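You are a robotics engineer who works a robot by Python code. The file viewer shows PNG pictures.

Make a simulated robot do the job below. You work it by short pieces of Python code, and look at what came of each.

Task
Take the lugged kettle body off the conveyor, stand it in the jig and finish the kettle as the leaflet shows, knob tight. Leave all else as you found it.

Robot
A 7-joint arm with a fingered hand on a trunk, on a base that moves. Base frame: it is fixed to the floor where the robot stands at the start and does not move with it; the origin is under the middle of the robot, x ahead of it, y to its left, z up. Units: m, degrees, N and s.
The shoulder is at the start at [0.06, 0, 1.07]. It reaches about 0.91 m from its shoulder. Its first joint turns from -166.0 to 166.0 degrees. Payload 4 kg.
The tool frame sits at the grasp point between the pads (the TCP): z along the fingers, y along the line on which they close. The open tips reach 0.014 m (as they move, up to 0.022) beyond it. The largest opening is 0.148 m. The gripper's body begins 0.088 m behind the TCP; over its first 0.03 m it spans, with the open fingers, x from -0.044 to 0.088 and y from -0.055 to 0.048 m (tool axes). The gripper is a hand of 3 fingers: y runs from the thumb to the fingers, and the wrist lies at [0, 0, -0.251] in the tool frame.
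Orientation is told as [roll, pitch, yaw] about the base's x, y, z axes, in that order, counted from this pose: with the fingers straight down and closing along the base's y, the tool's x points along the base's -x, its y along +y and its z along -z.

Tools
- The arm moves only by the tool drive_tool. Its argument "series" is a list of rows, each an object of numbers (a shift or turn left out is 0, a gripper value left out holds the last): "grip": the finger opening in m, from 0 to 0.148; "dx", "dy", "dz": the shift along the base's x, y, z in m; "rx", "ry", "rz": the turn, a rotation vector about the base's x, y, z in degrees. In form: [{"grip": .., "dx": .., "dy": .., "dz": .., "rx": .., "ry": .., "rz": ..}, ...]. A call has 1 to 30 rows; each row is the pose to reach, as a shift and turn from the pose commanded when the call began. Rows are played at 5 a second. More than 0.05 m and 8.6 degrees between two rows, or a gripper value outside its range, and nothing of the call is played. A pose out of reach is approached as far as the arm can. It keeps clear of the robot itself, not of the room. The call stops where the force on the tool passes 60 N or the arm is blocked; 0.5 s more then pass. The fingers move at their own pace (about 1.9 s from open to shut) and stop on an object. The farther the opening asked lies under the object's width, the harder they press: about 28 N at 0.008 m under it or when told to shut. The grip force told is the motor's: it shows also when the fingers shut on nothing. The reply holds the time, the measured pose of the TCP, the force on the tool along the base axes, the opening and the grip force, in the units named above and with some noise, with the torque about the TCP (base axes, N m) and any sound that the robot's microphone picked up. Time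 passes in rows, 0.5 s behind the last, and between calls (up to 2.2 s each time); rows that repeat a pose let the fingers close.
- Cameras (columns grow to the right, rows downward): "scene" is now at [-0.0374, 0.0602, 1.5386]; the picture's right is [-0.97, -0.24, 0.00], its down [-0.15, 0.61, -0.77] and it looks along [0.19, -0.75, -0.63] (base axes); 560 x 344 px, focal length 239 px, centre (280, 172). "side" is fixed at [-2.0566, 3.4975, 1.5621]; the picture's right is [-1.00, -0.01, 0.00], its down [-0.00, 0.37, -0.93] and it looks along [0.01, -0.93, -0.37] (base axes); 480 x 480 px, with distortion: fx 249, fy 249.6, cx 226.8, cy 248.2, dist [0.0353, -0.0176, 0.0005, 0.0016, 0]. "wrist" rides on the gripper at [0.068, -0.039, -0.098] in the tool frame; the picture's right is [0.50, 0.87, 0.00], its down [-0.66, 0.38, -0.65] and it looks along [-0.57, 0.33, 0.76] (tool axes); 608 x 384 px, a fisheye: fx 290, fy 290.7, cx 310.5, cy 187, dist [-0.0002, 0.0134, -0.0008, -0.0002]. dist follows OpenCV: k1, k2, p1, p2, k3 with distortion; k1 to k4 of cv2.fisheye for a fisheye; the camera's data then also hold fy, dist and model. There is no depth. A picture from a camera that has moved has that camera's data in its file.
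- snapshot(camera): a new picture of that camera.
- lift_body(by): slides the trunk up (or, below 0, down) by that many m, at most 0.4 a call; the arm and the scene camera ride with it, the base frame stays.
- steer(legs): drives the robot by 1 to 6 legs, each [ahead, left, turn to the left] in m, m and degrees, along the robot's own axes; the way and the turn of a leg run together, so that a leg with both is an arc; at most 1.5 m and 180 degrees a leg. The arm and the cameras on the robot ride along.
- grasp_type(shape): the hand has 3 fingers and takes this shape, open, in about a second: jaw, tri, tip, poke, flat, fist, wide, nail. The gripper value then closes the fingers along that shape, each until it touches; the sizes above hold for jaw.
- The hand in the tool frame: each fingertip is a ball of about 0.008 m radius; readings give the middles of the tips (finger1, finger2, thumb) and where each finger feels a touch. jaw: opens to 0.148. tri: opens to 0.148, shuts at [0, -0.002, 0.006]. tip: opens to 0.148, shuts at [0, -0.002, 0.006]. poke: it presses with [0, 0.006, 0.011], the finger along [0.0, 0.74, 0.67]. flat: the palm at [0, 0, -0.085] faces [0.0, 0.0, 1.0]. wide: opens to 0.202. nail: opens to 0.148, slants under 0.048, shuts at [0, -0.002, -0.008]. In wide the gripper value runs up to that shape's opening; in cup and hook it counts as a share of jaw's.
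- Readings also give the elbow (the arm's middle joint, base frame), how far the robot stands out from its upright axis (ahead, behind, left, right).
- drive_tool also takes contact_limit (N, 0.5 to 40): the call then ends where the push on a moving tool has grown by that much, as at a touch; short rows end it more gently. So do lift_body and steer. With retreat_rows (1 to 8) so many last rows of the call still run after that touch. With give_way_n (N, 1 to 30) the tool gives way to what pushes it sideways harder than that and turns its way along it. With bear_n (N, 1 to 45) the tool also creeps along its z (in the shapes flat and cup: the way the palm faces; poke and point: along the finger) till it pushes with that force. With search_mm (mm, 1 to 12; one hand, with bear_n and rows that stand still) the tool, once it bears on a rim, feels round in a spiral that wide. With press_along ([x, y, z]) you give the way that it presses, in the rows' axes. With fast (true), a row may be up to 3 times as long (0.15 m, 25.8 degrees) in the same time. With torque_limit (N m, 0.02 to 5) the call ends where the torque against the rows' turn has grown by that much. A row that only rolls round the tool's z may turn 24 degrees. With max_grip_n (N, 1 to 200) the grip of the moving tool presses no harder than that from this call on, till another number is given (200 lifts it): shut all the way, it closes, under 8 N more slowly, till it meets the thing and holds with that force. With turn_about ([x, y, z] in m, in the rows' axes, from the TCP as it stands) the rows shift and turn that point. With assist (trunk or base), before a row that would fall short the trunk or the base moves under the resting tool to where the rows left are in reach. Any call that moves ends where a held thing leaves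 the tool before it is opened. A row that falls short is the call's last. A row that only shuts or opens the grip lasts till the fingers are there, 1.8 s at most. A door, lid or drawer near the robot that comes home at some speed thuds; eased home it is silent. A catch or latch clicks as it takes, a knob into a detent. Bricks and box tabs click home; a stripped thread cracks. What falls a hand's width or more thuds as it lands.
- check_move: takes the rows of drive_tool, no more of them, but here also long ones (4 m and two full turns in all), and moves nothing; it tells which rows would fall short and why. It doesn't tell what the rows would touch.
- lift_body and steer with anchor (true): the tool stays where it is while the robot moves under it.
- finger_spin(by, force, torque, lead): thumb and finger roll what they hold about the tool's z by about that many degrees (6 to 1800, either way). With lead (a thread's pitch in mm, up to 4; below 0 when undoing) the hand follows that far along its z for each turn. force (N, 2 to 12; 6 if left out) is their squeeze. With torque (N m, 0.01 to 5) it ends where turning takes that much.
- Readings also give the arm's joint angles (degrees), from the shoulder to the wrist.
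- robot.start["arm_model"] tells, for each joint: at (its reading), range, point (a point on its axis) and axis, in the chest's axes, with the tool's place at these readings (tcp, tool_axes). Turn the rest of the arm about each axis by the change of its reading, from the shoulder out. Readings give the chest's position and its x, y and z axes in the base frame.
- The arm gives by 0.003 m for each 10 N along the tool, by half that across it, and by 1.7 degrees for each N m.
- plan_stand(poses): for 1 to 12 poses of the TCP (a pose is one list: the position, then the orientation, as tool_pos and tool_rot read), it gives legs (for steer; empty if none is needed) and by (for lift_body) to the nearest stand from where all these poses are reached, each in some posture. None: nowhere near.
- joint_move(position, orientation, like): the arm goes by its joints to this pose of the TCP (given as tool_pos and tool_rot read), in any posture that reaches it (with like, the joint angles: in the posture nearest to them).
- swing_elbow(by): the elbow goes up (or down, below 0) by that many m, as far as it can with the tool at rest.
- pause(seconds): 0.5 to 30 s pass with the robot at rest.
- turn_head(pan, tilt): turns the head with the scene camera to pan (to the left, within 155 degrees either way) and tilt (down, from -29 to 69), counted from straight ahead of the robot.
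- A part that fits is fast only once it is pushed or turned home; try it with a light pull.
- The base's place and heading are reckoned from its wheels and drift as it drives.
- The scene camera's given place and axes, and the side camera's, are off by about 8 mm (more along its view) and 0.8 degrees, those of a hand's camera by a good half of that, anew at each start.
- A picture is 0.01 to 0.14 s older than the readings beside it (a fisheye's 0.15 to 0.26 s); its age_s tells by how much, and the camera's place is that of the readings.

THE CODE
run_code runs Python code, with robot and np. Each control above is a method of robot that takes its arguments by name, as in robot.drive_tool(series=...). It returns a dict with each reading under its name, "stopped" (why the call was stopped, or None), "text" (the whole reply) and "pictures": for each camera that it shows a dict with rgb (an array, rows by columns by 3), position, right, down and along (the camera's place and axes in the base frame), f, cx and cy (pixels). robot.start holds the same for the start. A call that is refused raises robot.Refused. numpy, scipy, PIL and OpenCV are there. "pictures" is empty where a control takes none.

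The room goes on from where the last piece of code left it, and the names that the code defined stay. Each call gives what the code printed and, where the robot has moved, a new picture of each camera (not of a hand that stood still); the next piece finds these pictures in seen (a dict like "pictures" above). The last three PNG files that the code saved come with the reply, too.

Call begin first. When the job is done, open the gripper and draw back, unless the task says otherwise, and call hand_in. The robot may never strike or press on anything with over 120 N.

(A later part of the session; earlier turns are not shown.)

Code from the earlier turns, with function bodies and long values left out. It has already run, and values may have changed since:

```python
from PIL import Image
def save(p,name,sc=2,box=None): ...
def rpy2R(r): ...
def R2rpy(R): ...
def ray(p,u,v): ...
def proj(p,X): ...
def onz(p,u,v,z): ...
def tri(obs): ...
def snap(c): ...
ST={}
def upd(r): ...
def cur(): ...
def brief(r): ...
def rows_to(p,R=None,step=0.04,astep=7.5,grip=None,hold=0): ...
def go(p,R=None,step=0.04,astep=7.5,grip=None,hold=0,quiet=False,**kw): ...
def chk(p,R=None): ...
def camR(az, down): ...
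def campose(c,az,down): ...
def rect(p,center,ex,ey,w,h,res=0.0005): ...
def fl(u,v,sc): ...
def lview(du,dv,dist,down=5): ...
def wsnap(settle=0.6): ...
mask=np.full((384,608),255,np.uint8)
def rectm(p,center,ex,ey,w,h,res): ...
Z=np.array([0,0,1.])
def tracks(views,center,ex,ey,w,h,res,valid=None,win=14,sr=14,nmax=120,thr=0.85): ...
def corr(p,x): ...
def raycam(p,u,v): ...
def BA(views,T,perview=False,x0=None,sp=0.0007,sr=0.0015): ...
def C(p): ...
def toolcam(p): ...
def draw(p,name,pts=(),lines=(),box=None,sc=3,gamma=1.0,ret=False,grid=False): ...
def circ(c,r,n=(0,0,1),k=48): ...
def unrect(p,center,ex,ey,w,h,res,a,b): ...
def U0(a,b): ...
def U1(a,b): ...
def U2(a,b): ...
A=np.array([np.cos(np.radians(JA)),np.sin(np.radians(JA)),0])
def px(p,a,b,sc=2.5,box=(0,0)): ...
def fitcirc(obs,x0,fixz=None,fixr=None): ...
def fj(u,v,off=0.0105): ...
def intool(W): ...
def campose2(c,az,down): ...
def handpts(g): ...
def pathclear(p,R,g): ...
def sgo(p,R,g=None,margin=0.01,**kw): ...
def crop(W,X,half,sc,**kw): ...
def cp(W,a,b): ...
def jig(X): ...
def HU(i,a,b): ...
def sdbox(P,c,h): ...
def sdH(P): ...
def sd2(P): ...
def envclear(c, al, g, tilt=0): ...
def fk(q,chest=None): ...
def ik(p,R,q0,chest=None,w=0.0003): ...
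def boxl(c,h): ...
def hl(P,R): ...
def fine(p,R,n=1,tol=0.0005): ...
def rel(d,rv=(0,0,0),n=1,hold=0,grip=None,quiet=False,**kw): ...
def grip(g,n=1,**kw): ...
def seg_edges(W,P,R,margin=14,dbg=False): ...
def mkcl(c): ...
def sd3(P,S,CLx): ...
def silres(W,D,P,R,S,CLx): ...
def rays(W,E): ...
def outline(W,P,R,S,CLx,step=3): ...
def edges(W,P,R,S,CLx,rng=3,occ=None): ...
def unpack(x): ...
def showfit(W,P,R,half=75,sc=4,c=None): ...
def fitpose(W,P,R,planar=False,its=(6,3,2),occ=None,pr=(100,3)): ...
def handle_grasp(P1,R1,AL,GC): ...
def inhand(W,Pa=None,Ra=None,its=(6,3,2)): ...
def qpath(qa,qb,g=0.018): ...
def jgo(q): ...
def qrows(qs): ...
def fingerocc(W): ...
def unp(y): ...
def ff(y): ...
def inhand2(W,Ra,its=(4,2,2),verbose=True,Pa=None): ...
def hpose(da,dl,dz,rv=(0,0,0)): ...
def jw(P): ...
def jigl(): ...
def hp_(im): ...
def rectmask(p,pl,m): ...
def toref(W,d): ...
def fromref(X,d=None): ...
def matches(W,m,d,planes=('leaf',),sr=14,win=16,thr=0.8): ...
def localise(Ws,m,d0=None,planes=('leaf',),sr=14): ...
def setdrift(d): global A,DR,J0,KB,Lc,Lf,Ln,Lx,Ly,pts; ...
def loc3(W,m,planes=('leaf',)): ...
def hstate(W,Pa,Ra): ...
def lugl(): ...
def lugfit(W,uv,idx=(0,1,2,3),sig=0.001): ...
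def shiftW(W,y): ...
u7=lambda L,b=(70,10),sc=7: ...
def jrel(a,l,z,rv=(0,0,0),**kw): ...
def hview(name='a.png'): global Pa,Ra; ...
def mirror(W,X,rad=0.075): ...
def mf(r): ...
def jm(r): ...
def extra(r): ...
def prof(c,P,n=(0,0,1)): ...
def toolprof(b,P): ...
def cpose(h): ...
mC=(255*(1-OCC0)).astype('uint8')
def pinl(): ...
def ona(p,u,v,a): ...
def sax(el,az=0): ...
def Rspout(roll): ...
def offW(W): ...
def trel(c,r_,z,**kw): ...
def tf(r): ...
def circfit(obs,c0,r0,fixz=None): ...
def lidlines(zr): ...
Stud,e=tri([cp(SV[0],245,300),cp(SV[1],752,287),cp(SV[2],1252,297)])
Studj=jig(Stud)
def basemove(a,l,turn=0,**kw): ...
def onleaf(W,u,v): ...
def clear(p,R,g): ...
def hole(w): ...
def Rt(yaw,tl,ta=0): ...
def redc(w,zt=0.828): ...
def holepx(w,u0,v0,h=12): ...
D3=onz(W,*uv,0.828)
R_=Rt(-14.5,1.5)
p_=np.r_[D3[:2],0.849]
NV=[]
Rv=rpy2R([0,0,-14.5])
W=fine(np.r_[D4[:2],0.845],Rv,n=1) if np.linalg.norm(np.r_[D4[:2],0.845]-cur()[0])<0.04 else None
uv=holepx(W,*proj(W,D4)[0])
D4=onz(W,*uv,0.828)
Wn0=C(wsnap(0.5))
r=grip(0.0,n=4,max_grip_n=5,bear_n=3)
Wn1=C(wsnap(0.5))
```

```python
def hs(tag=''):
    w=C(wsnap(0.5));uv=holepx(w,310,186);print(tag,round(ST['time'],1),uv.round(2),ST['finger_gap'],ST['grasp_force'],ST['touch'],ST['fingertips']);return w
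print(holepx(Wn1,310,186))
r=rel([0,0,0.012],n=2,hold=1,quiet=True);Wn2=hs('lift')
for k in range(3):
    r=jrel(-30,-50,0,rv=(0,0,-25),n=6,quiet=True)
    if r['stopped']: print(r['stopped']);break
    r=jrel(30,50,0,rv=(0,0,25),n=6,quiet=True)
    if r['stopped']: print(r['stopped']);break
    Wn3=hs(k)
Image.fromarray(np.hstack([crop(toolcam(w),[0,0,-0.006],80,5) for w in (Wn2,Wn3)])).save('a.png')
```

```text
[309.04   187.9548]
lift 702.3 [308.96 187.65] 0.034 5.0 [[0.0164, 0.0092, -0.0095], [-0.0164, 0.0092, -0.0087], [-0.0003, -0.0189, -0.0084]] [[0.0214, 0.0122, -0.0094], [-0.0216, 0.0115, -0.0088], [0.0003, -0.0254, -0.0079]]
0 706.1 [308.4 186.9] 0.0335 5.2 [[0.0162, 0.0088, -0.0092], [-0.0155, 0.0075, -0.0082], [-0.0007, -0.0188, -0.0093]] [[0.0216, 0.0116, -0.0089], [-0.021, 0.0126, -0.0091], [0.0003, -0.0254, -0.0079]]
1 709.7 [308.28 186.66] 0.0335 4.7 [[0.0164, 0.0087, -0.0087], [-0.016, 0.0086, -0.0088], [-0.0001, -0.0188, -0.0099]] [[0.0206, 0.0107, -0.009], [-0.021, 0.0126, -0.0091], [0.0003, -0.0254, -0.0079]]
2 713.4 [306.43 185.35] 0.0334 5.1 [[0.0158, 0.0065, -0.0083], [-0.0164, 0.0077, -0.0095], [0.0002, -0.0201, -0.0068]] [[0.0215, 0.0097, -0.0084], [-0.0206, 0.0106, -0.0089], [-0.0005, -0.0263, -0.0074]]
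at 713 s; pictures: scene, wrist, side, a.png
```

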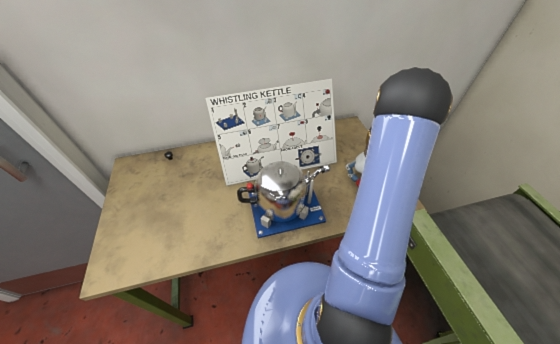

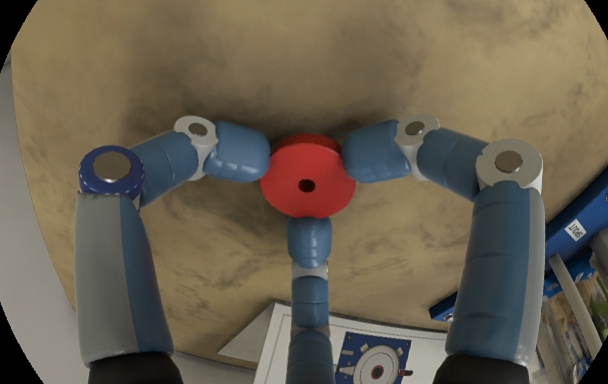

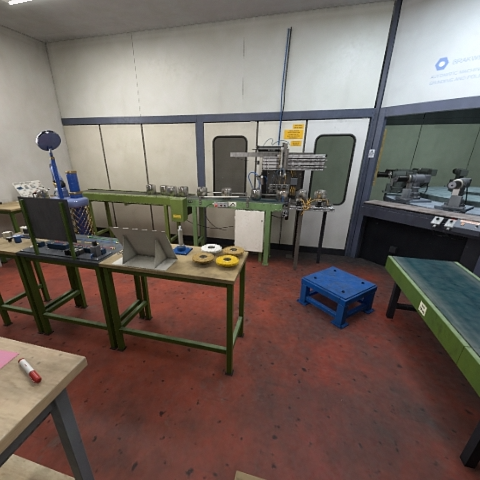

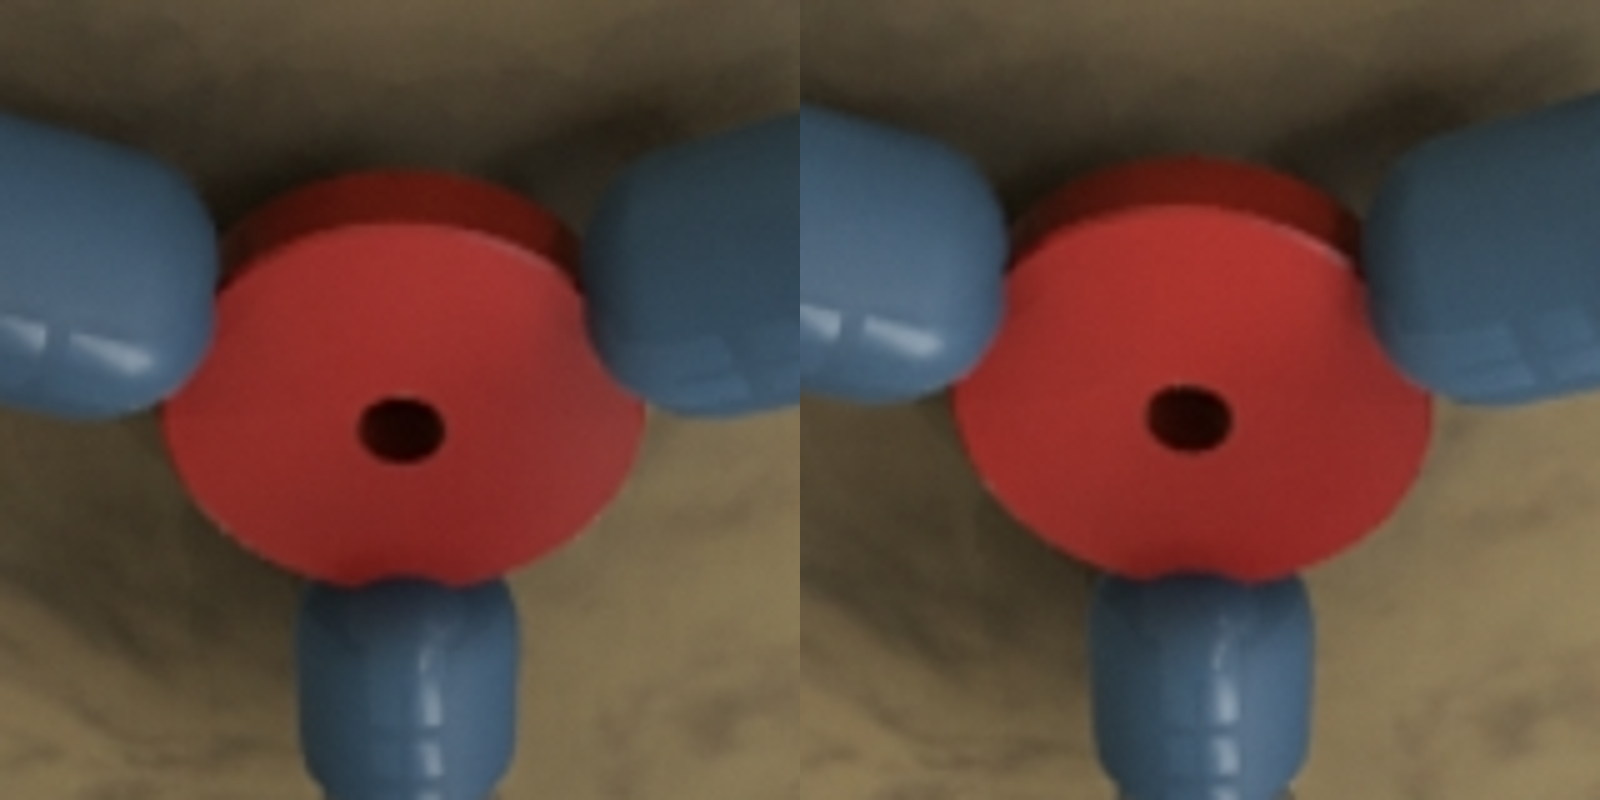

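```python
for k in range(4):
    r=jrel(-30,-50,0,rv=(0,0,-25),n=6,quiet=True)
    if r['stopped']: print(r['stopped']);break
    r=jrel(30,50,0,rv=(0,0,25),n=6,quiet=True)
    if r['stopped']: print(r['stopped']);break
    Wn3=hs(k)
Image.fromarray(np.hstack([crop(toolcam(w),[0,0,-0.006],80,5) for w in (Wn2,Wn3)])).save('a.png')
```

```text
0 717.4 [308.42 186.16] 0.0327 5.0 [[0.0161, 0.0078, -0.0084], [-0.0166, 0.0078, -0.0078], [-0.0002, -0.0183, -0.0081]] [[0.0218, 0.0107, -0.0087], [-0.0203, 0.012, -0.0085], [0.0, -0.024, -0.0074]]
1 721.1 [308.12 186.99] 0.0339 5.1 [[0.0154, 0.0087, -0.0091], [-0.0159, 0.0093, -0.0083], [0.0002, -0.0191, -0.0082]] [[0.0208, 0.0103, -0.0089], [-0.0203, 0.012, -0.0085], [0.0, -0.0248, -0.0082]]
2 724.8 [308.49 186.68] 0.0336 5.1 [[0.0151, 0.0092, -0.0085], [-0.015, 0.0085, -0.0085], [-0.0002, -0.0187, -0.0084]] [[0.0212, 0.0122, -0.0081], [-0.0203, 0.012, -0.0085], [0.0, -0.0248, -0.0082]]
3 728.4 [308.49 186.03] 0.0333 5.5 [[0.0162, 0.0082, -0.0086], [-0.0165, 0.0082, -0.0081], [0.0012, -0.0191, -0.0071]] [[0.0221, 0.0112, -0.0078], [-0.0218, 0.0122, -0.0079], [0.0002, -0.0252, -0.0077]]
at 728 s; pictures: scene, wrist, side, a.png
```

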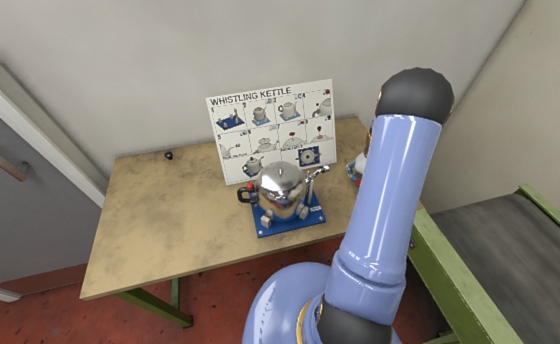

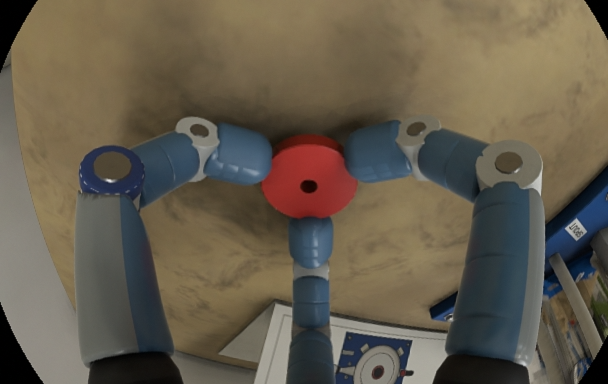

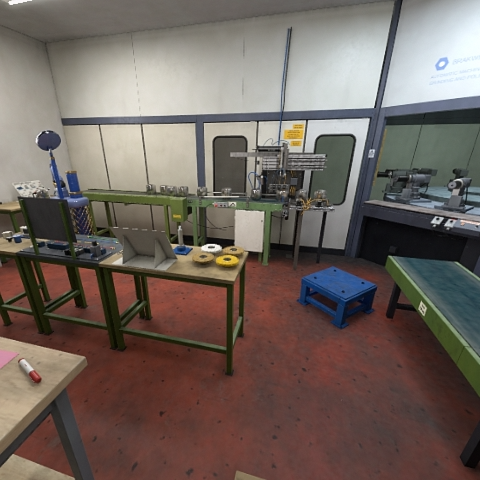

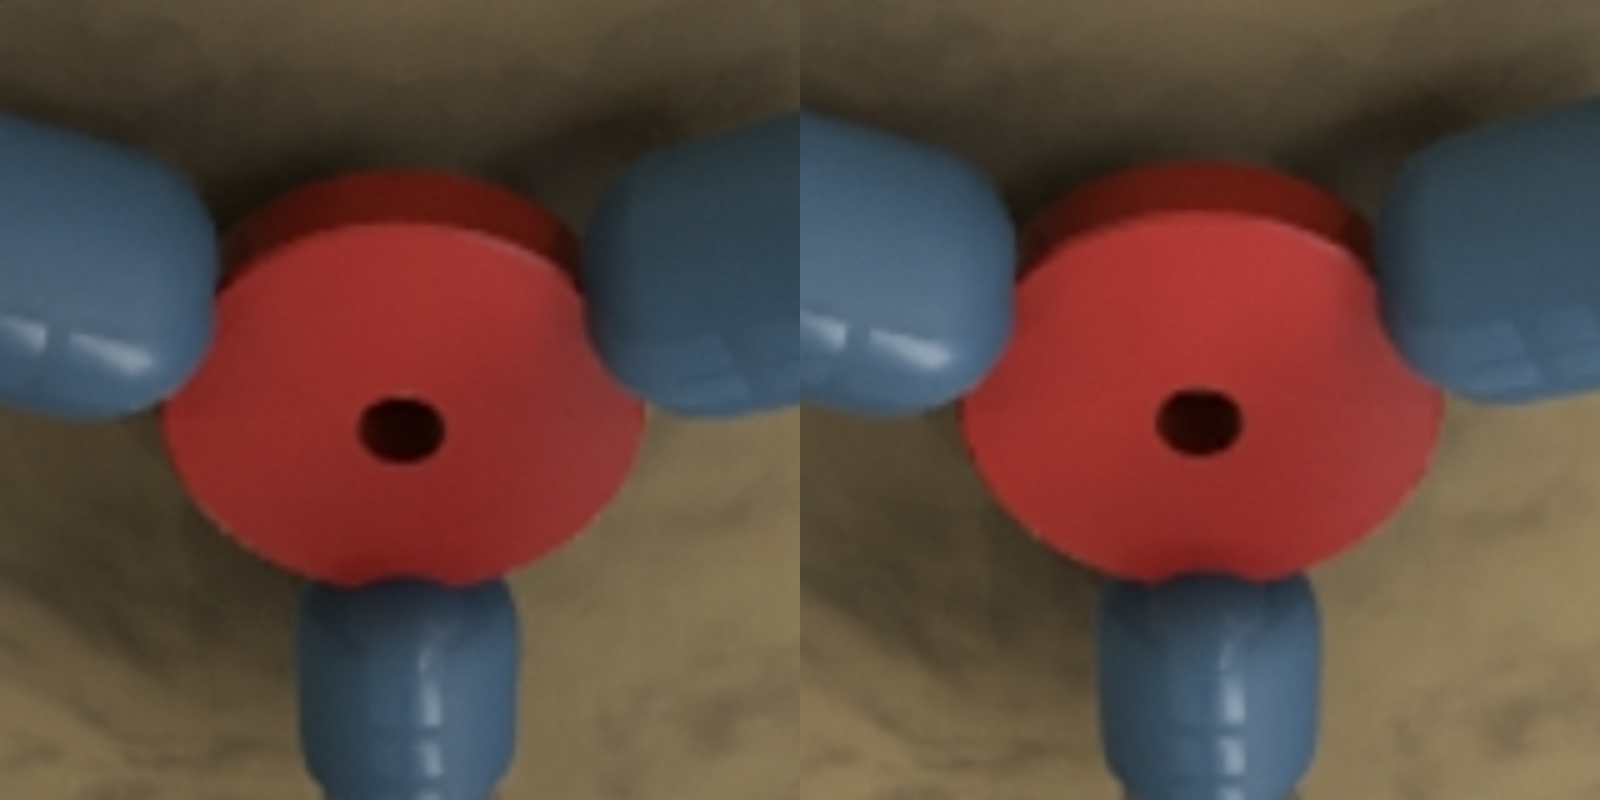

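```python
r=rel([0,0,-0.016],n=10,contact_limit=2,quiet=True);print(jig(cur()[0]),r['stopped'])
r=grip(0.047,n=2)
r=upd(robot.drive_tool(series=[{'grip':0.047}]*6,bear_n=4));brief(r)
r=grip(0.0,n=4,max_grip_n=5,bear_n=4)
Wn1=hs('closed')
r=rel([0,0,0.016],n=2,hold=1,quiet=True);Wn2=hs('lift')
uv=holepx(Wn2,310,186);assert uv[1]>186.8 and ST['finger_gap']>0.033
Rv=rpy2R([0,0,-14.5])
r=go(jw([0.005,-0.27,0.205]),Rv,step=0.02,quiet=True);assert not r['stopped']
pk=jw([Studj[0],Studj[1],0.214])
r=go(pk,Rv,step=0.02);assert not r['stopped']
Wn4=loc3(hs('over'),mC);print(np.round(jig(Wn4['tp'])*1e3,1),ST['joint angles'])
Image.fromarray(crop(Wn4,Stud+Z*0.02,70,7,pts=[Stud])).save('a.png')
```

```text
[ 0.0111 -0.2943 -0.0126] stopped in row 9: the force on the tool changed by as much as was asked; the commanded pose now lies on the row's line, as far along as the tool got
t 732.4 pos [0.6592, -0.5754, 0.8203] rot [0.1, 0.0, -14.6] F [0.1, 1.2, 3.4] M [0.04, -0.02, 0.02] gap 0.0486 gf 0.0 stop None
   >> mean force: [0.1, -0.29, 1.19]
   >> touch: [[0.026, 0.0147, 0.0001], [-0.0252, 0.0149, -0.0003], -]
   >> joints allow a turn about the tool's z of: [340.0, -90.0]
   tips [[0.0291, 0.0175, -0.0077], [-0.0284, 0.0166, -0.0078], [0.0007, -0.0321, -0.0075]]
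t 733.9 pos [0.6593, -0.575, 0.82] rot [0.1, 0.0, -14.6] F [-0.5, 1.0, 4.5] M [0.05, 0.0, 0.0] gap 0.0478 gf 0.1 stop None
   >> mean force: [-0.15, 0.3, 3.22]
   >> touch: [[0.023, 0.0118, 0.0006], [-0.0228, 0.0133, 0.0012], -]
   >> joints allow a turn about the tool's z of: [340.0, -90.0]
t 735.5 pos [0.6576, -0.5754, 0.8193] rot [0.0, 0.0, -14.6] F [0.5, -0.3, 3.6] M [0.0, 0.01, 0.0] gap 0.0341 gf 5.1 stop None
   >> mean force: [-0.05, -0.38, 3.16]
   >> touch: [[0.0155, 0.0089, -0.0071], [-0.0163, 0.0086, -0.0063], [0.0004, -0.0212, -0.0066]]
   >> joints allow a turn about the tool's z of: [340.0, -90.0]
   tips [[0.0214, 0.0111, -0.0087], [-0.0208, 0.0121, -0.009], [0.0006, -0.0251, -0.0093]]
closed 736.0 [306.66 187.51] 0.0341 5.5 [[0.0164, 0.0088, -0.0071], [-0.0157, 0.0086, -0.007], [0.0, -0.0214, -0.0068]] [[0.0214, 0.0111, -0.0087], [-0.0208, 0.0121, -0.009], [0.0006, -0.0251, -0.0093]]
lift 737.2 [306.86 186.86] 0.0338 4.9 [[0.0148, 0.0094, -0.0094], [-0.0156, 0.0088, -0.0094], [0.0, -0.0196, -0.0086]] [[0.0214, 0.0111, -0.0087], [-0.0208, 0.0121, -0.009], [0.0006, -0.0251, -0.0093]]
t 743.1 pos [0.7188, -0.2914, 1.0457] rot [0.2, 0.1, -14.7] F [0.1, -0.1, -0.3] M [-0.02, -0.01, 0.02] gap 0.0336 gf 4.6 stop None
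   >> touch: [[0.0156, 0.008, -0.009], [-0.0154, 0.0089, -0.0093], [0.0001, -0.0187, -0.0094]]
   >> joints allow a turn about the tool's z of: [260.0, -80.0]
over 743.6 [306.85 186.59] 0.0334 5.1 [[0.0157, 0.0073, -0.0092], [-0.0147, 0.0091, -0.0084], [-0.0001, -0.0199, -0.009]] [[0.0213, 0.011, -0.0084], [-0.0206, 0.0126, -0.0096], [0.0006, -0.0251, -0.0093]]
loc n 110 med 0.06 extra [-0.88  0.69 -0.05]
[ -3.2  -4.2 214.2] [7.4, 5.8, 9.5, 109.3, -0.7, 65.2, -86.5]
at 744 s; pictures: scene, wrist, side, a.png
```

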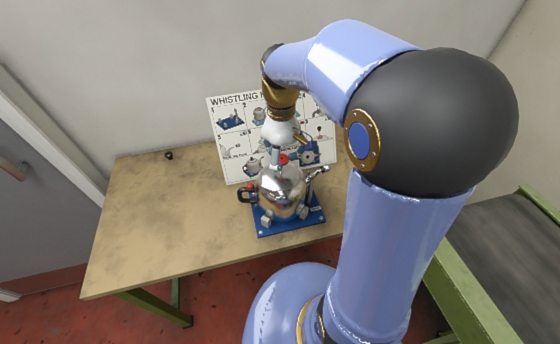

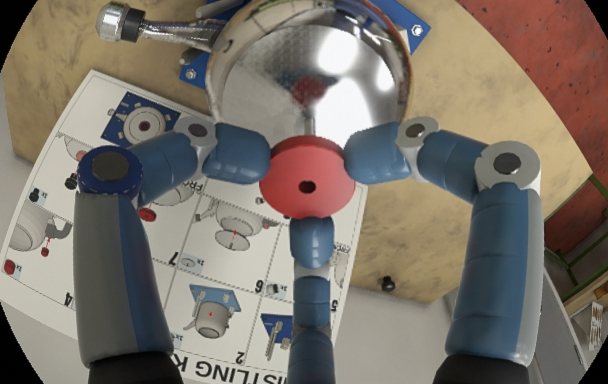

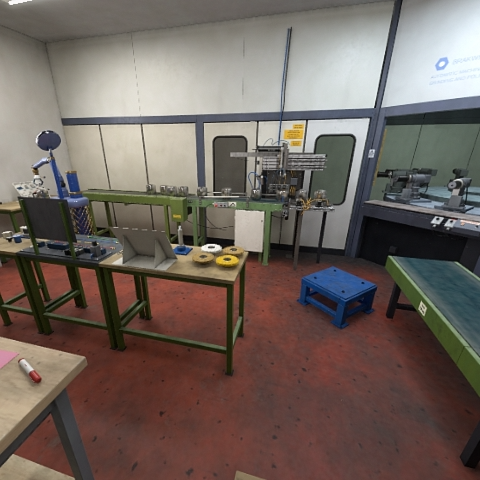

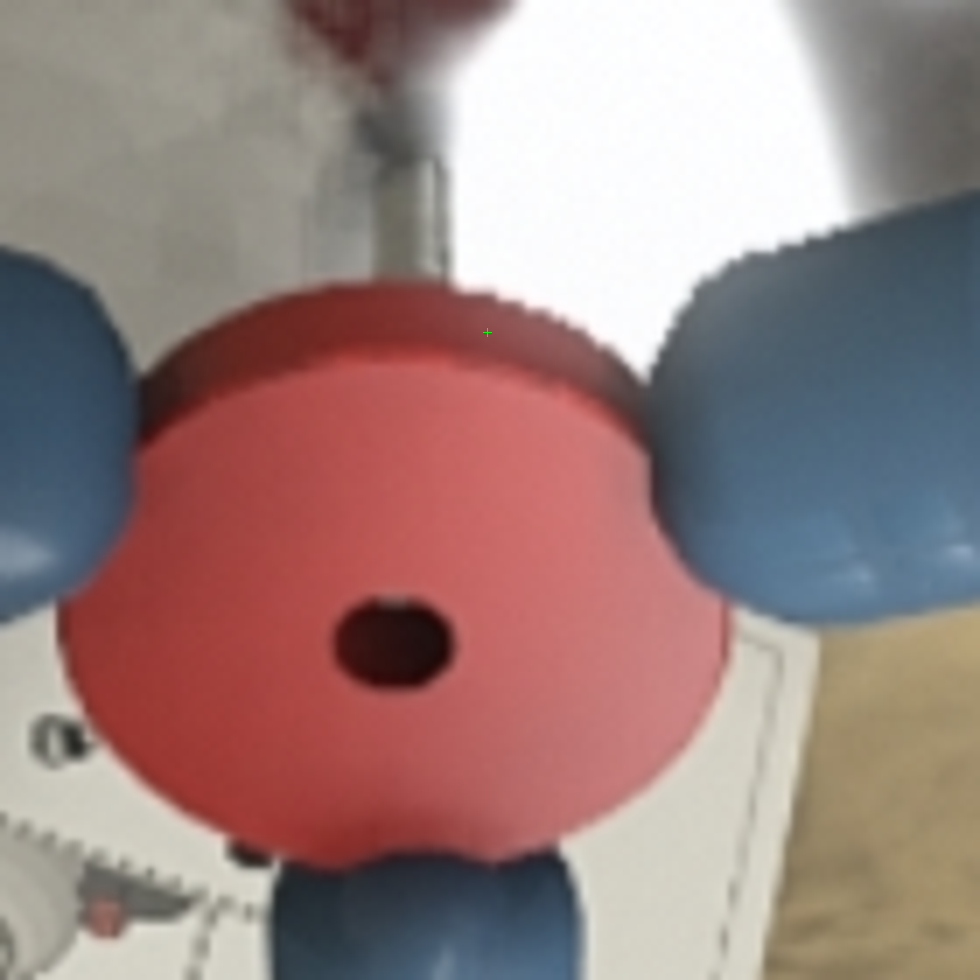

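```python
Stud=jw(Studj)
def dhole(w,zt=-0.0085):
    uv=holepx(w,308,186);o,d=ray(toolcam(w),*uv);return o+d*(zt-o[2])/d[2]
for zt in (-0.0075,-0.0085,-0.0095): print(zt,np.round(dhole(Wn4,zt)*1e3,2))
ht=dhole(Wn4)
def offD(w):
    h=dhole(w);m=w['tp']+w['tR']@(h+[0,0,0.008]);return (jig(Stud)-jig(m))*1e3
print(offD(Wn4))
Image.fromarray(crop(Wn4,Stud+Z*0.01,60,8,lines=[circ(Stud,0.003),circ(Stud-Z*0.018,0.003),circ(Wn4['tp']+Wn4['tR']@ht,0.019),circ(Wn4['tp']+Wn4['tR']@(ht+[0,0,0.008]),0.019),circ(Wn4['tp']+Wn4['tR']@ht,0.0034)])).save('a.png')
# top-face height in the tool frame from the table contact
print('closed: table z_tool',Wn1['tp'][2],np.round(dhole(Wn1)*1e3,2))
```

```text
-0.0075 [-1.37 -0.6  -7.5 ]
-0.0085 [-0.61 -1.01 -8.5 ]
-0.0095 [ 0.15 -1.41 -9.5 ]
[  2.5567   2.7184 -33.3122]
closed: table z_tool 0.8188074525406207 [-1.06 -0.85 -8.5 ]
at 744 s; pictures: a.png
```

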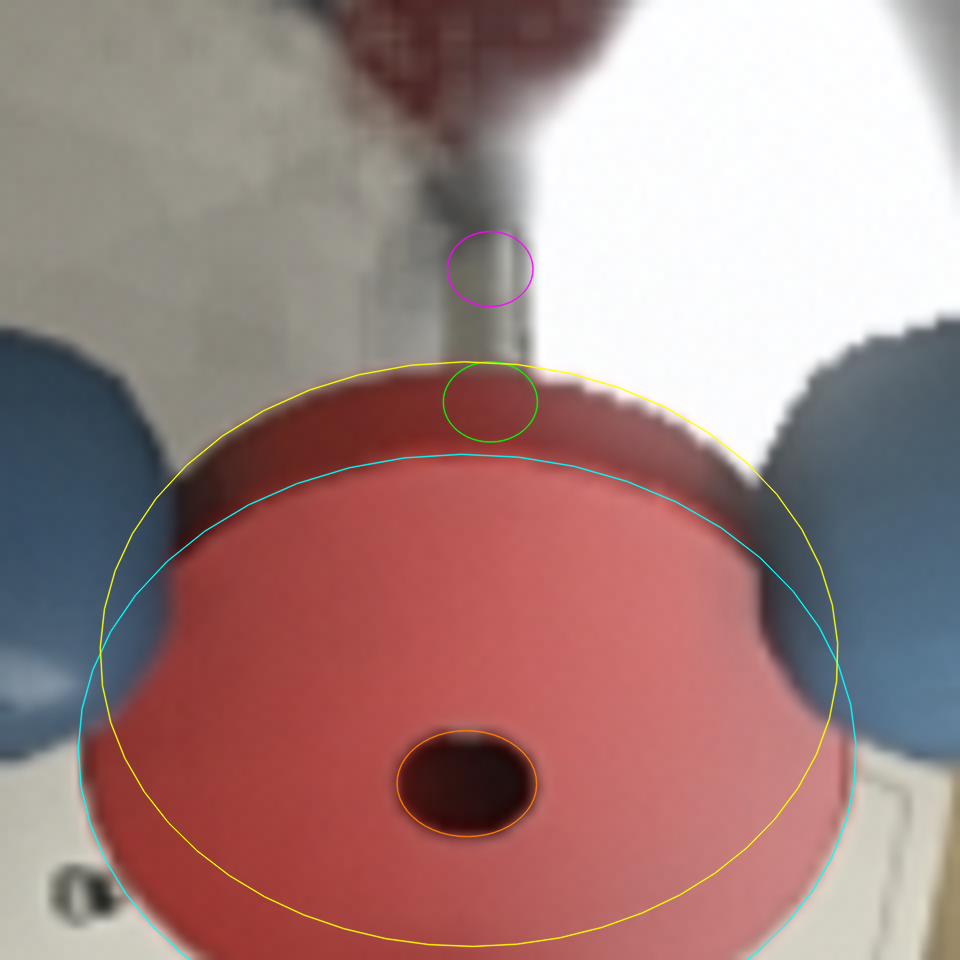

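```python
dhole.__defaults__=(-0.0089,)
o=offD(Wn4);print(o)
r=jrel(o[0],o[1],o[2]+4,n=4,hold=1,quiet=True)
Wn5=loc3(C(wsnap(0.5)),mC);o=offD(Wn5);print(o,dhole(Wn5));F0=mf(ST)
r=jrel(o[0]*0.9,o[1]*0.9,o[2]+1.5,hold=1,quiet=True)
Wn6=loc3(C(wsnap(0.5)),mC);o=offD(Wn6);print(o,dhole(Wn6));F0=(F0+mf(ST))/2
dx=o[:2]*0.8 if np.linalg.norm(o[:2])>0.4 else np.zeros(2)
for i in range(5):
    r=jrel(dx[0],dx[1],-1.2,hold=2,quiet=True);dx=np.zeros(2)
    f=mf(r)-F0;print(f.round(1),np.round(jig(r['tool_pos'])*1e3,1),r['finger_gap'],extra(r))
    if f[2]>1.2 or extra(r): break
Wn7=loc3(C(wsnap(0.5)),mC);print(offD(Wn7),dhole(Wn7),mf(ST)-F0)
Image.fromarray(np.hstack([crop(toolcam(w),[0,0,-0.006],60,6) for w in (Wn6,Wn7)])).save('a.png')
```

```text
[  2.8606   2.8822 -33.7117]
loc n 107 med 0.11 extra [-1.28  0.46 -0.7 ]
[ 0.9549 -0.3653 -3.5943] [-0.0003 -0.0012 -0.0089]
loc n 107 med 0.09 extra [-1.11  0.31  0.08]
[-0.4178 -0.1832 -1.4985] [-0.0005 -0.0012 -0.0089]
[ 0.   0.  -0.6] [  0.6  -1.8 179.5] 0.0334 []
[0.5 0.1 0.1] [  0.2  -1.6 178.9] 0.0334 []
[-0.2  0.3  0.1] [  0.5  -1.8 178.7] 0.0334 []
[ 0.  -0.5 -0. ] [  1.7  -1.8 176.3] 0.0334 []
[-0.3 -0.2  0. ] [  1.7  -1.8 176.1] 0.0334 []
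loc n 100 med 0.08 extra [-1.39  1.14  0.89]
[-0.5837 -0.6171  3.7127] [-0.0004 -0.0013 -0.0089] [0.0037 0.1249 0.325 ]
at 750 s; pictures: scene, wrist, side, a.png
```

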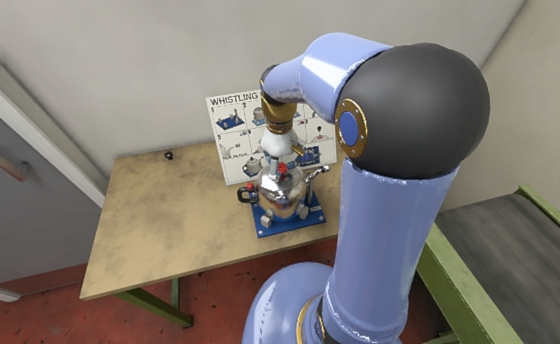

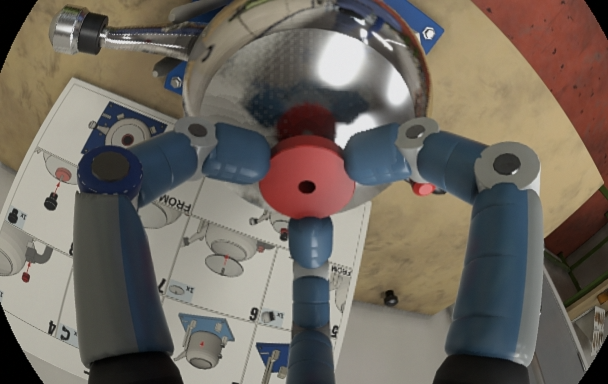

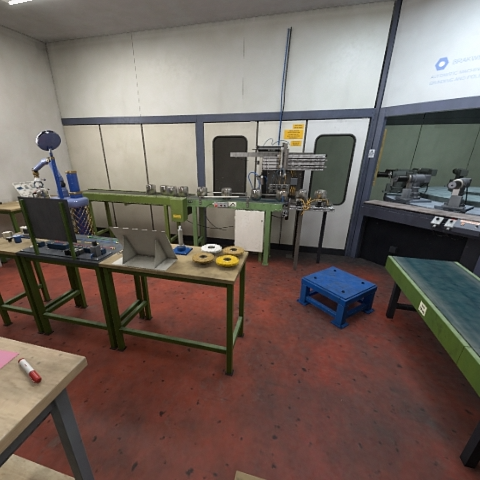

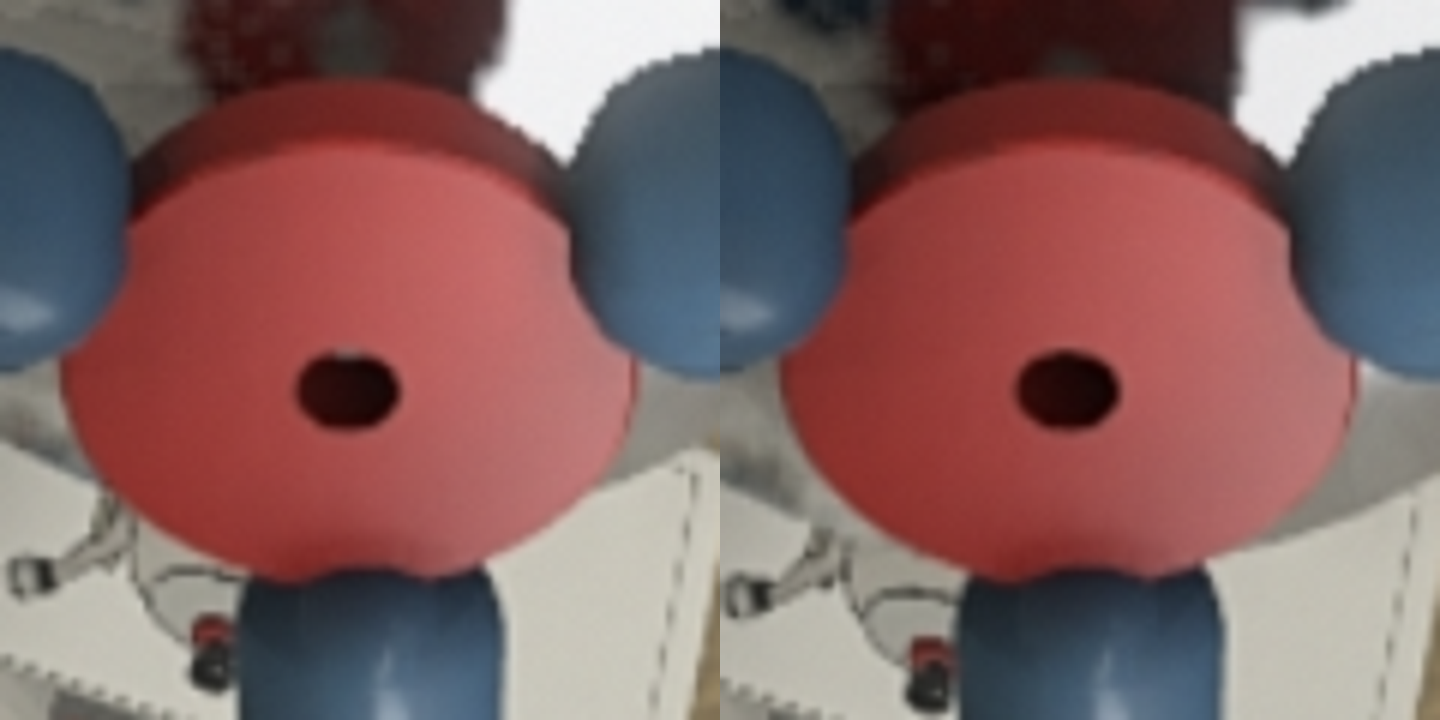

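```python
dx=np.array([-0.3,-0.3])
for i in range(12):
    r=jrel(dx[0],dx[1],-1.5,hold=2,quiet=True);dx=np.zeros(2)
    f=mf(r)-F0;print(f.round(1),np.round(jig(r['tool_pos'])*1e3,1),r['finger_gap'],extra(r))
    if f[2]>2 or extra(r): break
Wn8=loc3(C(wsnap(0.5)),mC);print(np.round(jig(Wn8['tp'])*1e3,1),mf(ST)-F0,ST['touch'])
Image.fromarray(np.hstack([crop(toolcam(w),[0,0,-0.006],60,6) for w in (Wn7,Wn8)])).save('a.png')
```

```text
[ 0.3  0.1 -0.4] [  1.2  -1.9 173.6] 0.0334 []
[-0.1 -0.1  0. ] [  1.7  -1.8 172.3] 0.0334 []
[ 0.3 -0.7  0.1] [  1.2  -3.  171.5] 0.0334 []
[ 0.1 -0.1  0.1] [  1.9  -1.8 170.7] 0.0334 []
[ 0.2 -0.3 -0. ] [  0.3  -1.5 167.8] 0.0329 []
[ 0.2 -0.1  0.1] [  0.6  -1.6 166.4] 0.0331 []
[-0.1 -0.1  0.3] [  1.4  -2.2 165.1] 0.0336 []
[ 0.3 -0.2  0.4] [  1.6  -1.9 163. ] 0.0336 []
[0.5 0.1 0. ] [  1.7  -1.6 163. ] 0.0336 []
[ 0.2 -0.5  0.4] [  1.3  -1.3 160.9] 0.0336 []
[ 0.2 -0.4  1.1] [  1.   -1.2 159.6] 0.034 []
[-0.2  0.2  5.3] [  1.   -1.2 159.1] 0.0346 []
loc n 79 med 0.08 extra [-1.46  0.53  0.58]
[ -0.4  -1.6 159.5] [-0.06   -0.0672  5.365 ] [[0.0143, 0.0089, -0.0064], [-0.0159, 0.0094, -0.0073], [0.0001, -0.0202, -0.0066]]
at 760 s; pictures: scene, wrist, side, a.png
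```

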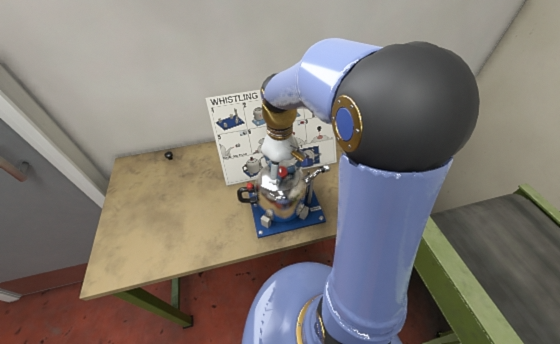

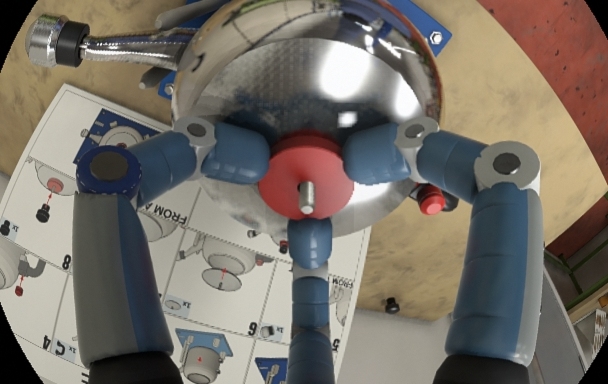

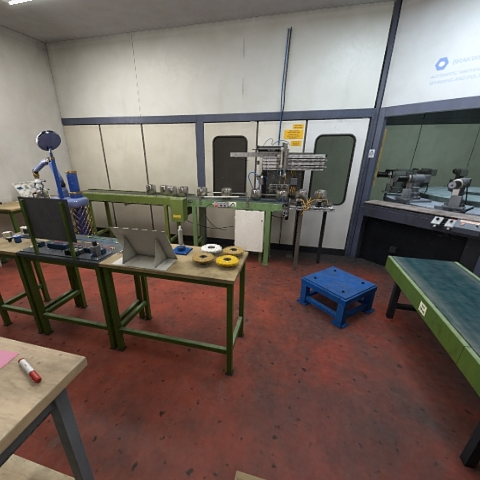

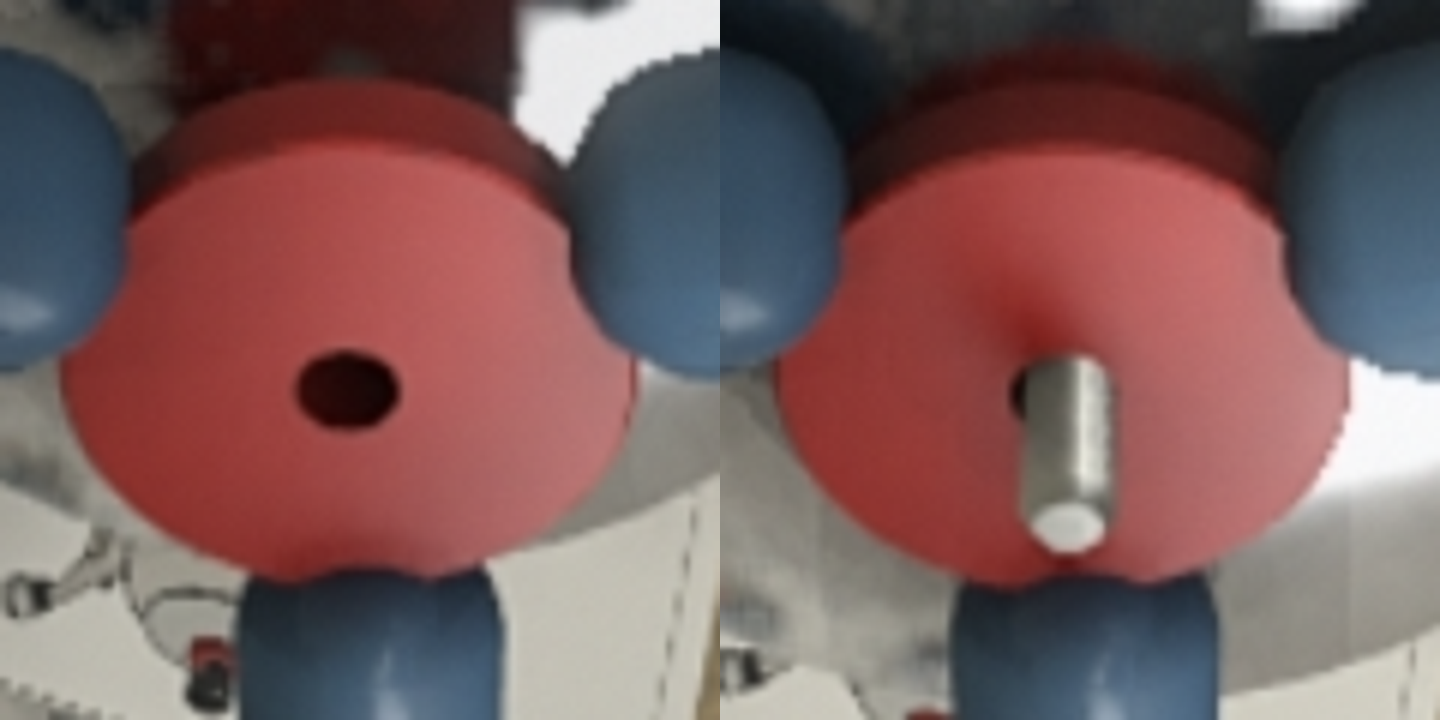

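```python
r=jrel(0,0,1.2,hold=1,quiet=True)
r=grip(0.047,n=2)
r=jrel(0,0,45,n=5,quiet=True)
r=upd(robot.grasp_type(shape='jaw'));brief(r)
SV2=[loc3(C(wsnap()),mask)]
Image.fromarray(crop(SV2[0],Stud,60,7,lines=[circ(Stud,0.0022),circ(Stud-Z*0.013,0.019)])).save('a.png')
r=grip(0.013,n=2)
r=go(jw([Studj[0],Studj[1],0.190]),Rv,step=0.01,quiet=True)
r=rel([0,0,-0.012],n=8,contact_limit=2.5);print(jig(cur()[0]))
for i in range(9):
    r=jrel(0,0,-1.0,hold=2,quiet=True)
    f=mf(r);print(f.round(1),np.round(jig(r['tool_pos'])*1e3,1),r['finger_gap'],extra(r))
    if f[2]>17 or extra(r): break
W=C(wsnap(0.5));Image.fromarray(crop(toolcam(W),[0,0,0.01],70,6)).save('b.png')
r=jrel(0,0,35,n=7)
```

```text
t 761.3 pos [0.7234, -0.2907, 0.9922] rot [0.3, 0.0, -14.7] F [0.9, 0.0, -0.6] M [-0.01, -0.01, -0.02] gap 0.0483 gf 0.1 stop None
   >> mean force: [0.19, 0.19, 1.22]
   >> joints allow a turn about the tool's z of: [260.0, -90.0]
   tips [[0.0267, 0.016, -0.0091], [-0.0265, 0.0155, -0.0087], [0.0002, -0.032, -0.0093]]
t 763.6 pos [0.7227, -0.2905, 1.0359] rot [0.3, 0.0, -14.7] F [0.6, 1.3, -0.2] M [-0.01, 0.02, -0.02] gap 0.1434 gf 0.0 stop None
loc n 167 med 0.08 extra [-1.31  0.86  0.92]
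t 767.3 pos [0.7227, -0.2905, 1.0359] rot [0.3, 0.0, -14.7] F [-0.1, 0.4, -0.6] M [0.01, 0.0, 0.01] gap 0.0142 gf 0.1 stop None
   >> mean force: [-0.01, -0.03, -0.1]
   >> joints allow a turn about the tool's z of: [260.0, -90.0]
   tips [[0.0119, 0.0073, 0.005], [-0.0111, 0.0061, 0.0051], [-0.0001, -0.0156, 0.0063]]
t 770.0 pos [0.722, -0.2909, 1.0156] rot [-0.2, 0.1, -14.6] F [0.2, -0.7, 0.9] M [-0.01, 0.03, 0.02] gap 0.0145 gf 0.0 stop stopped in row 7: the force on the tool changed by as much as was asked; the commanded pose now lies on the row's line, as far along as the tool got
   >> touch: [-, -, [-0.0008, -0.016, 0.0149]]
   >> joints allow a turn about the tool's z of: [260.0, -90.0]
   >> stopped in row 7: the force on the tool changed by as much as was asked; the commanded pose now lies on the row's line, as far along as the tool got
[ 0.0002 -0.0028  0.1836]
[-0.  -0.6  3.4] [  0.2  -3.1 184. ] 0.0125 []
[-0.5 -1.3  4.9] [  0.2  -2.7 183.6] 0.0137 []
[ 0.4 -1.2  8.1] [  0.2  -3.  183.4] 0.014 []
[-0.3 -0.1 10.8] [  0.   -3.  183.5] 0.0139 []
[-0.2 -1.2 13.6] [  0.1  -2.7 183.5] 0.0135 []
[ 0.  -0.7 16.6] [ -0.   -3.1 183.8] 0.0119 []
[-0.6 -1.3 17.4] [  0.1  -2.4 183.3] 0.0143 []
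t 777.8 pos [0.7213, -0.2891, 1.0438] rot [-0.1, 0.1, -14.6] F [0.1, 0.0, -0.3] M [-0.03, 0.01, 0.03] gap 0.0133 gf 0.0 stop None
   >> joints allow a turn about the tool's z of: [260.0, -90.0]
at 778 s; pictures: scene, wrist, side, a.png, b.png
```

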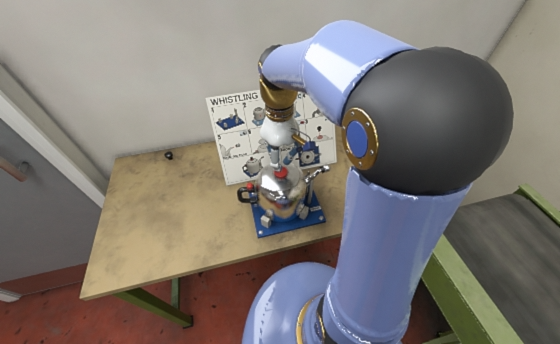

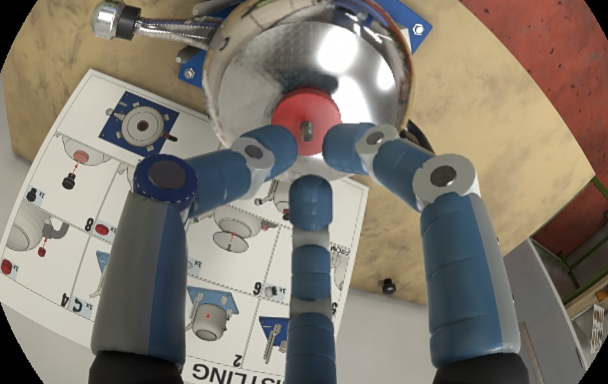

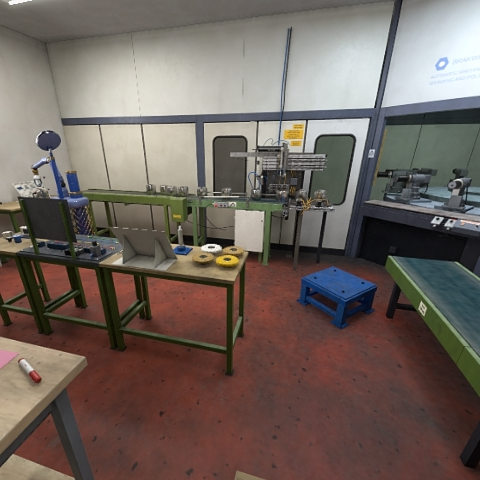

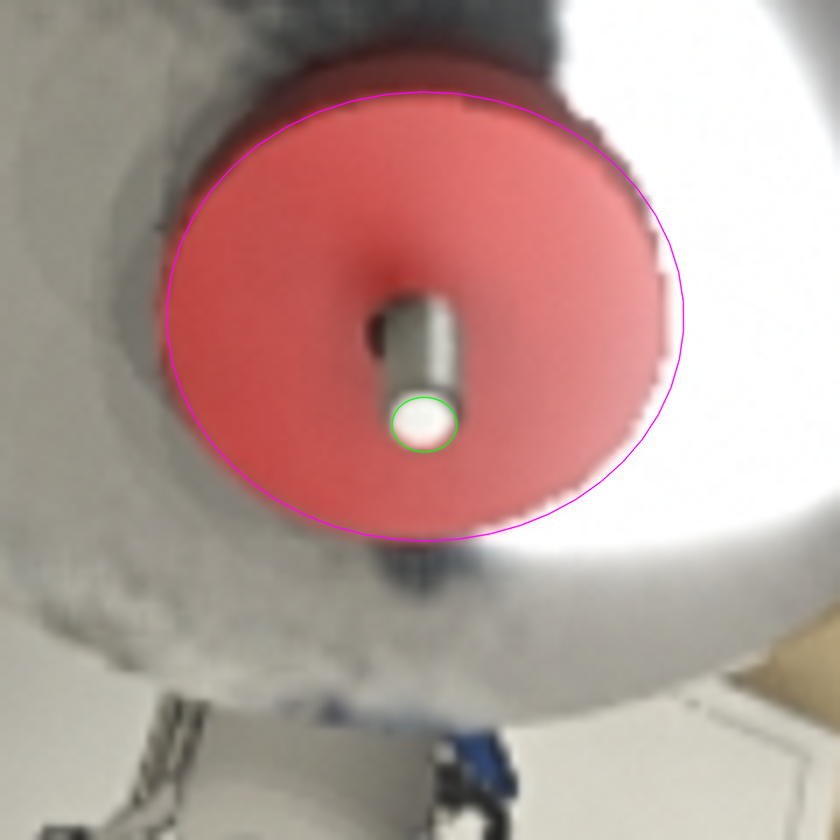

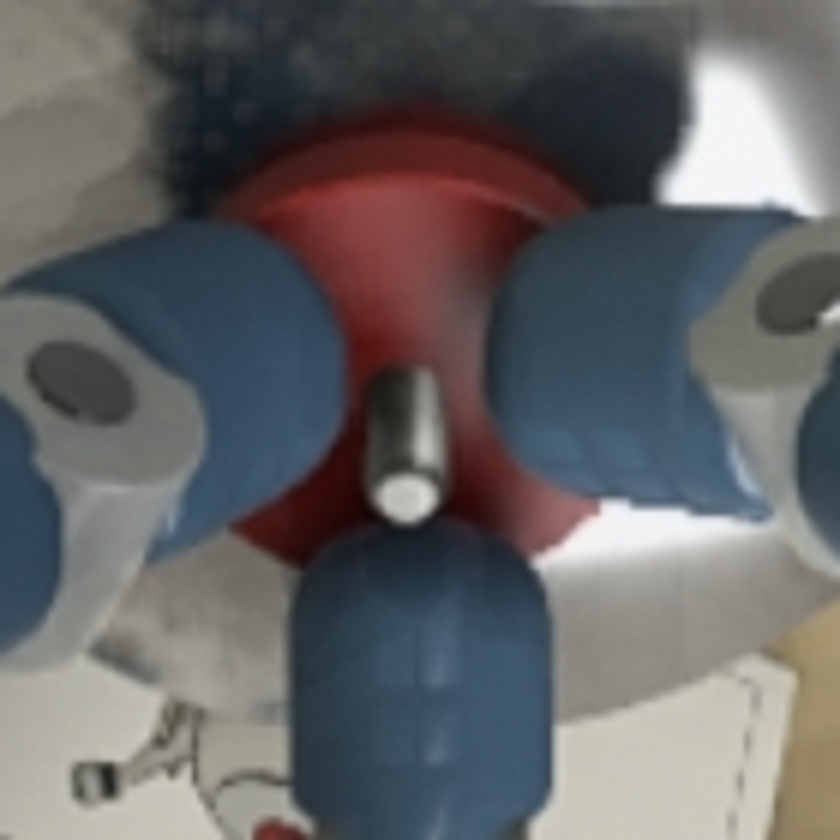

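```python
r=sgo(jw([-0.03,-0.10,0.30]),rpy2R([0,0,-60]),grip=0.148,hold=2,margin=0.005)
r=basemove(-0.445,0.35)
r=sgo(jw([0.0,0.08,0.28]),rpy2R([0,0,-70]),quiet=True)
Wk3=C(wsnap());dd=localise([Wk3],mask,sr=22);setdrift(dd)
print(jig(np.r_[ST['robot x, y, heading'][:2],0]),ST['joint angles'])
Kj=np.array([0.3189,0.3645,0.0168])
for ta in (0,5,8,10,12):
    for yaw in (-44.5,):
        R_=Rt(yaw,0,-ta);p_=jw([Kj[0],Kj[1],0.014]);q,e=ik(p_,R_,[0,75,0,30,0,70,-60]);print(ta,(R_[:,2]@A).round(2),q.round(),round(e,4),clear(p_,R_,0.045)['wall'])
```

```text
t 779.9 pos [0.6683, -0.3785, 1.132] rot [0.2, 0.0, -60.0] F [0.7, 0.4, 0.1] M [0.01, 0.0, 0.01] gap 0.1475 gf 0.0 stop None
   >> mean force: [0.09, -0.22, 0.56]
   >> joints allow a turn about the tool's z of: [230.0, -110.0]
t 783.2 pos [0.7636, -0.0037, 1.1323] rot [0.0, 0.0, -59.9] F [-0.6, 0.6, -0.1] M [0.03, 0.0, -0.03] gap 0.1475 gf 0.0 stop None
base [-0.4416  0.3606] [0.3856, 0.1718, -13.5] []
n [303] med px 0.05 drift mm [-3.64 -6.63  0.09] deg -0.21
[-0.4412  0.3521 -0.8314] [30.1, 20.2, -10.5, 78.3, 3.9, 81.7, -74.1]
0 0.0 [  0.  82.  -0.  13.   0.  78. -59.] 0.1383 -0.0013
5 0.09 [  0.  82.  -1.  13.   1.  78. -59.] 0.0574 0.0029
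8 0.14 [  0.  82.  -1.  13.   0.  77. -59.] 0.0088 0.0055
10 0.17 [  0.  74.  -0.  28.   0.  68. -59.] 0.0 0.0074
12 0.21 [  0.  70.  -0.  37.   0.  61. -59.] 0.0 0.0093
at 786 s; pictures: scene, wrist, side
```

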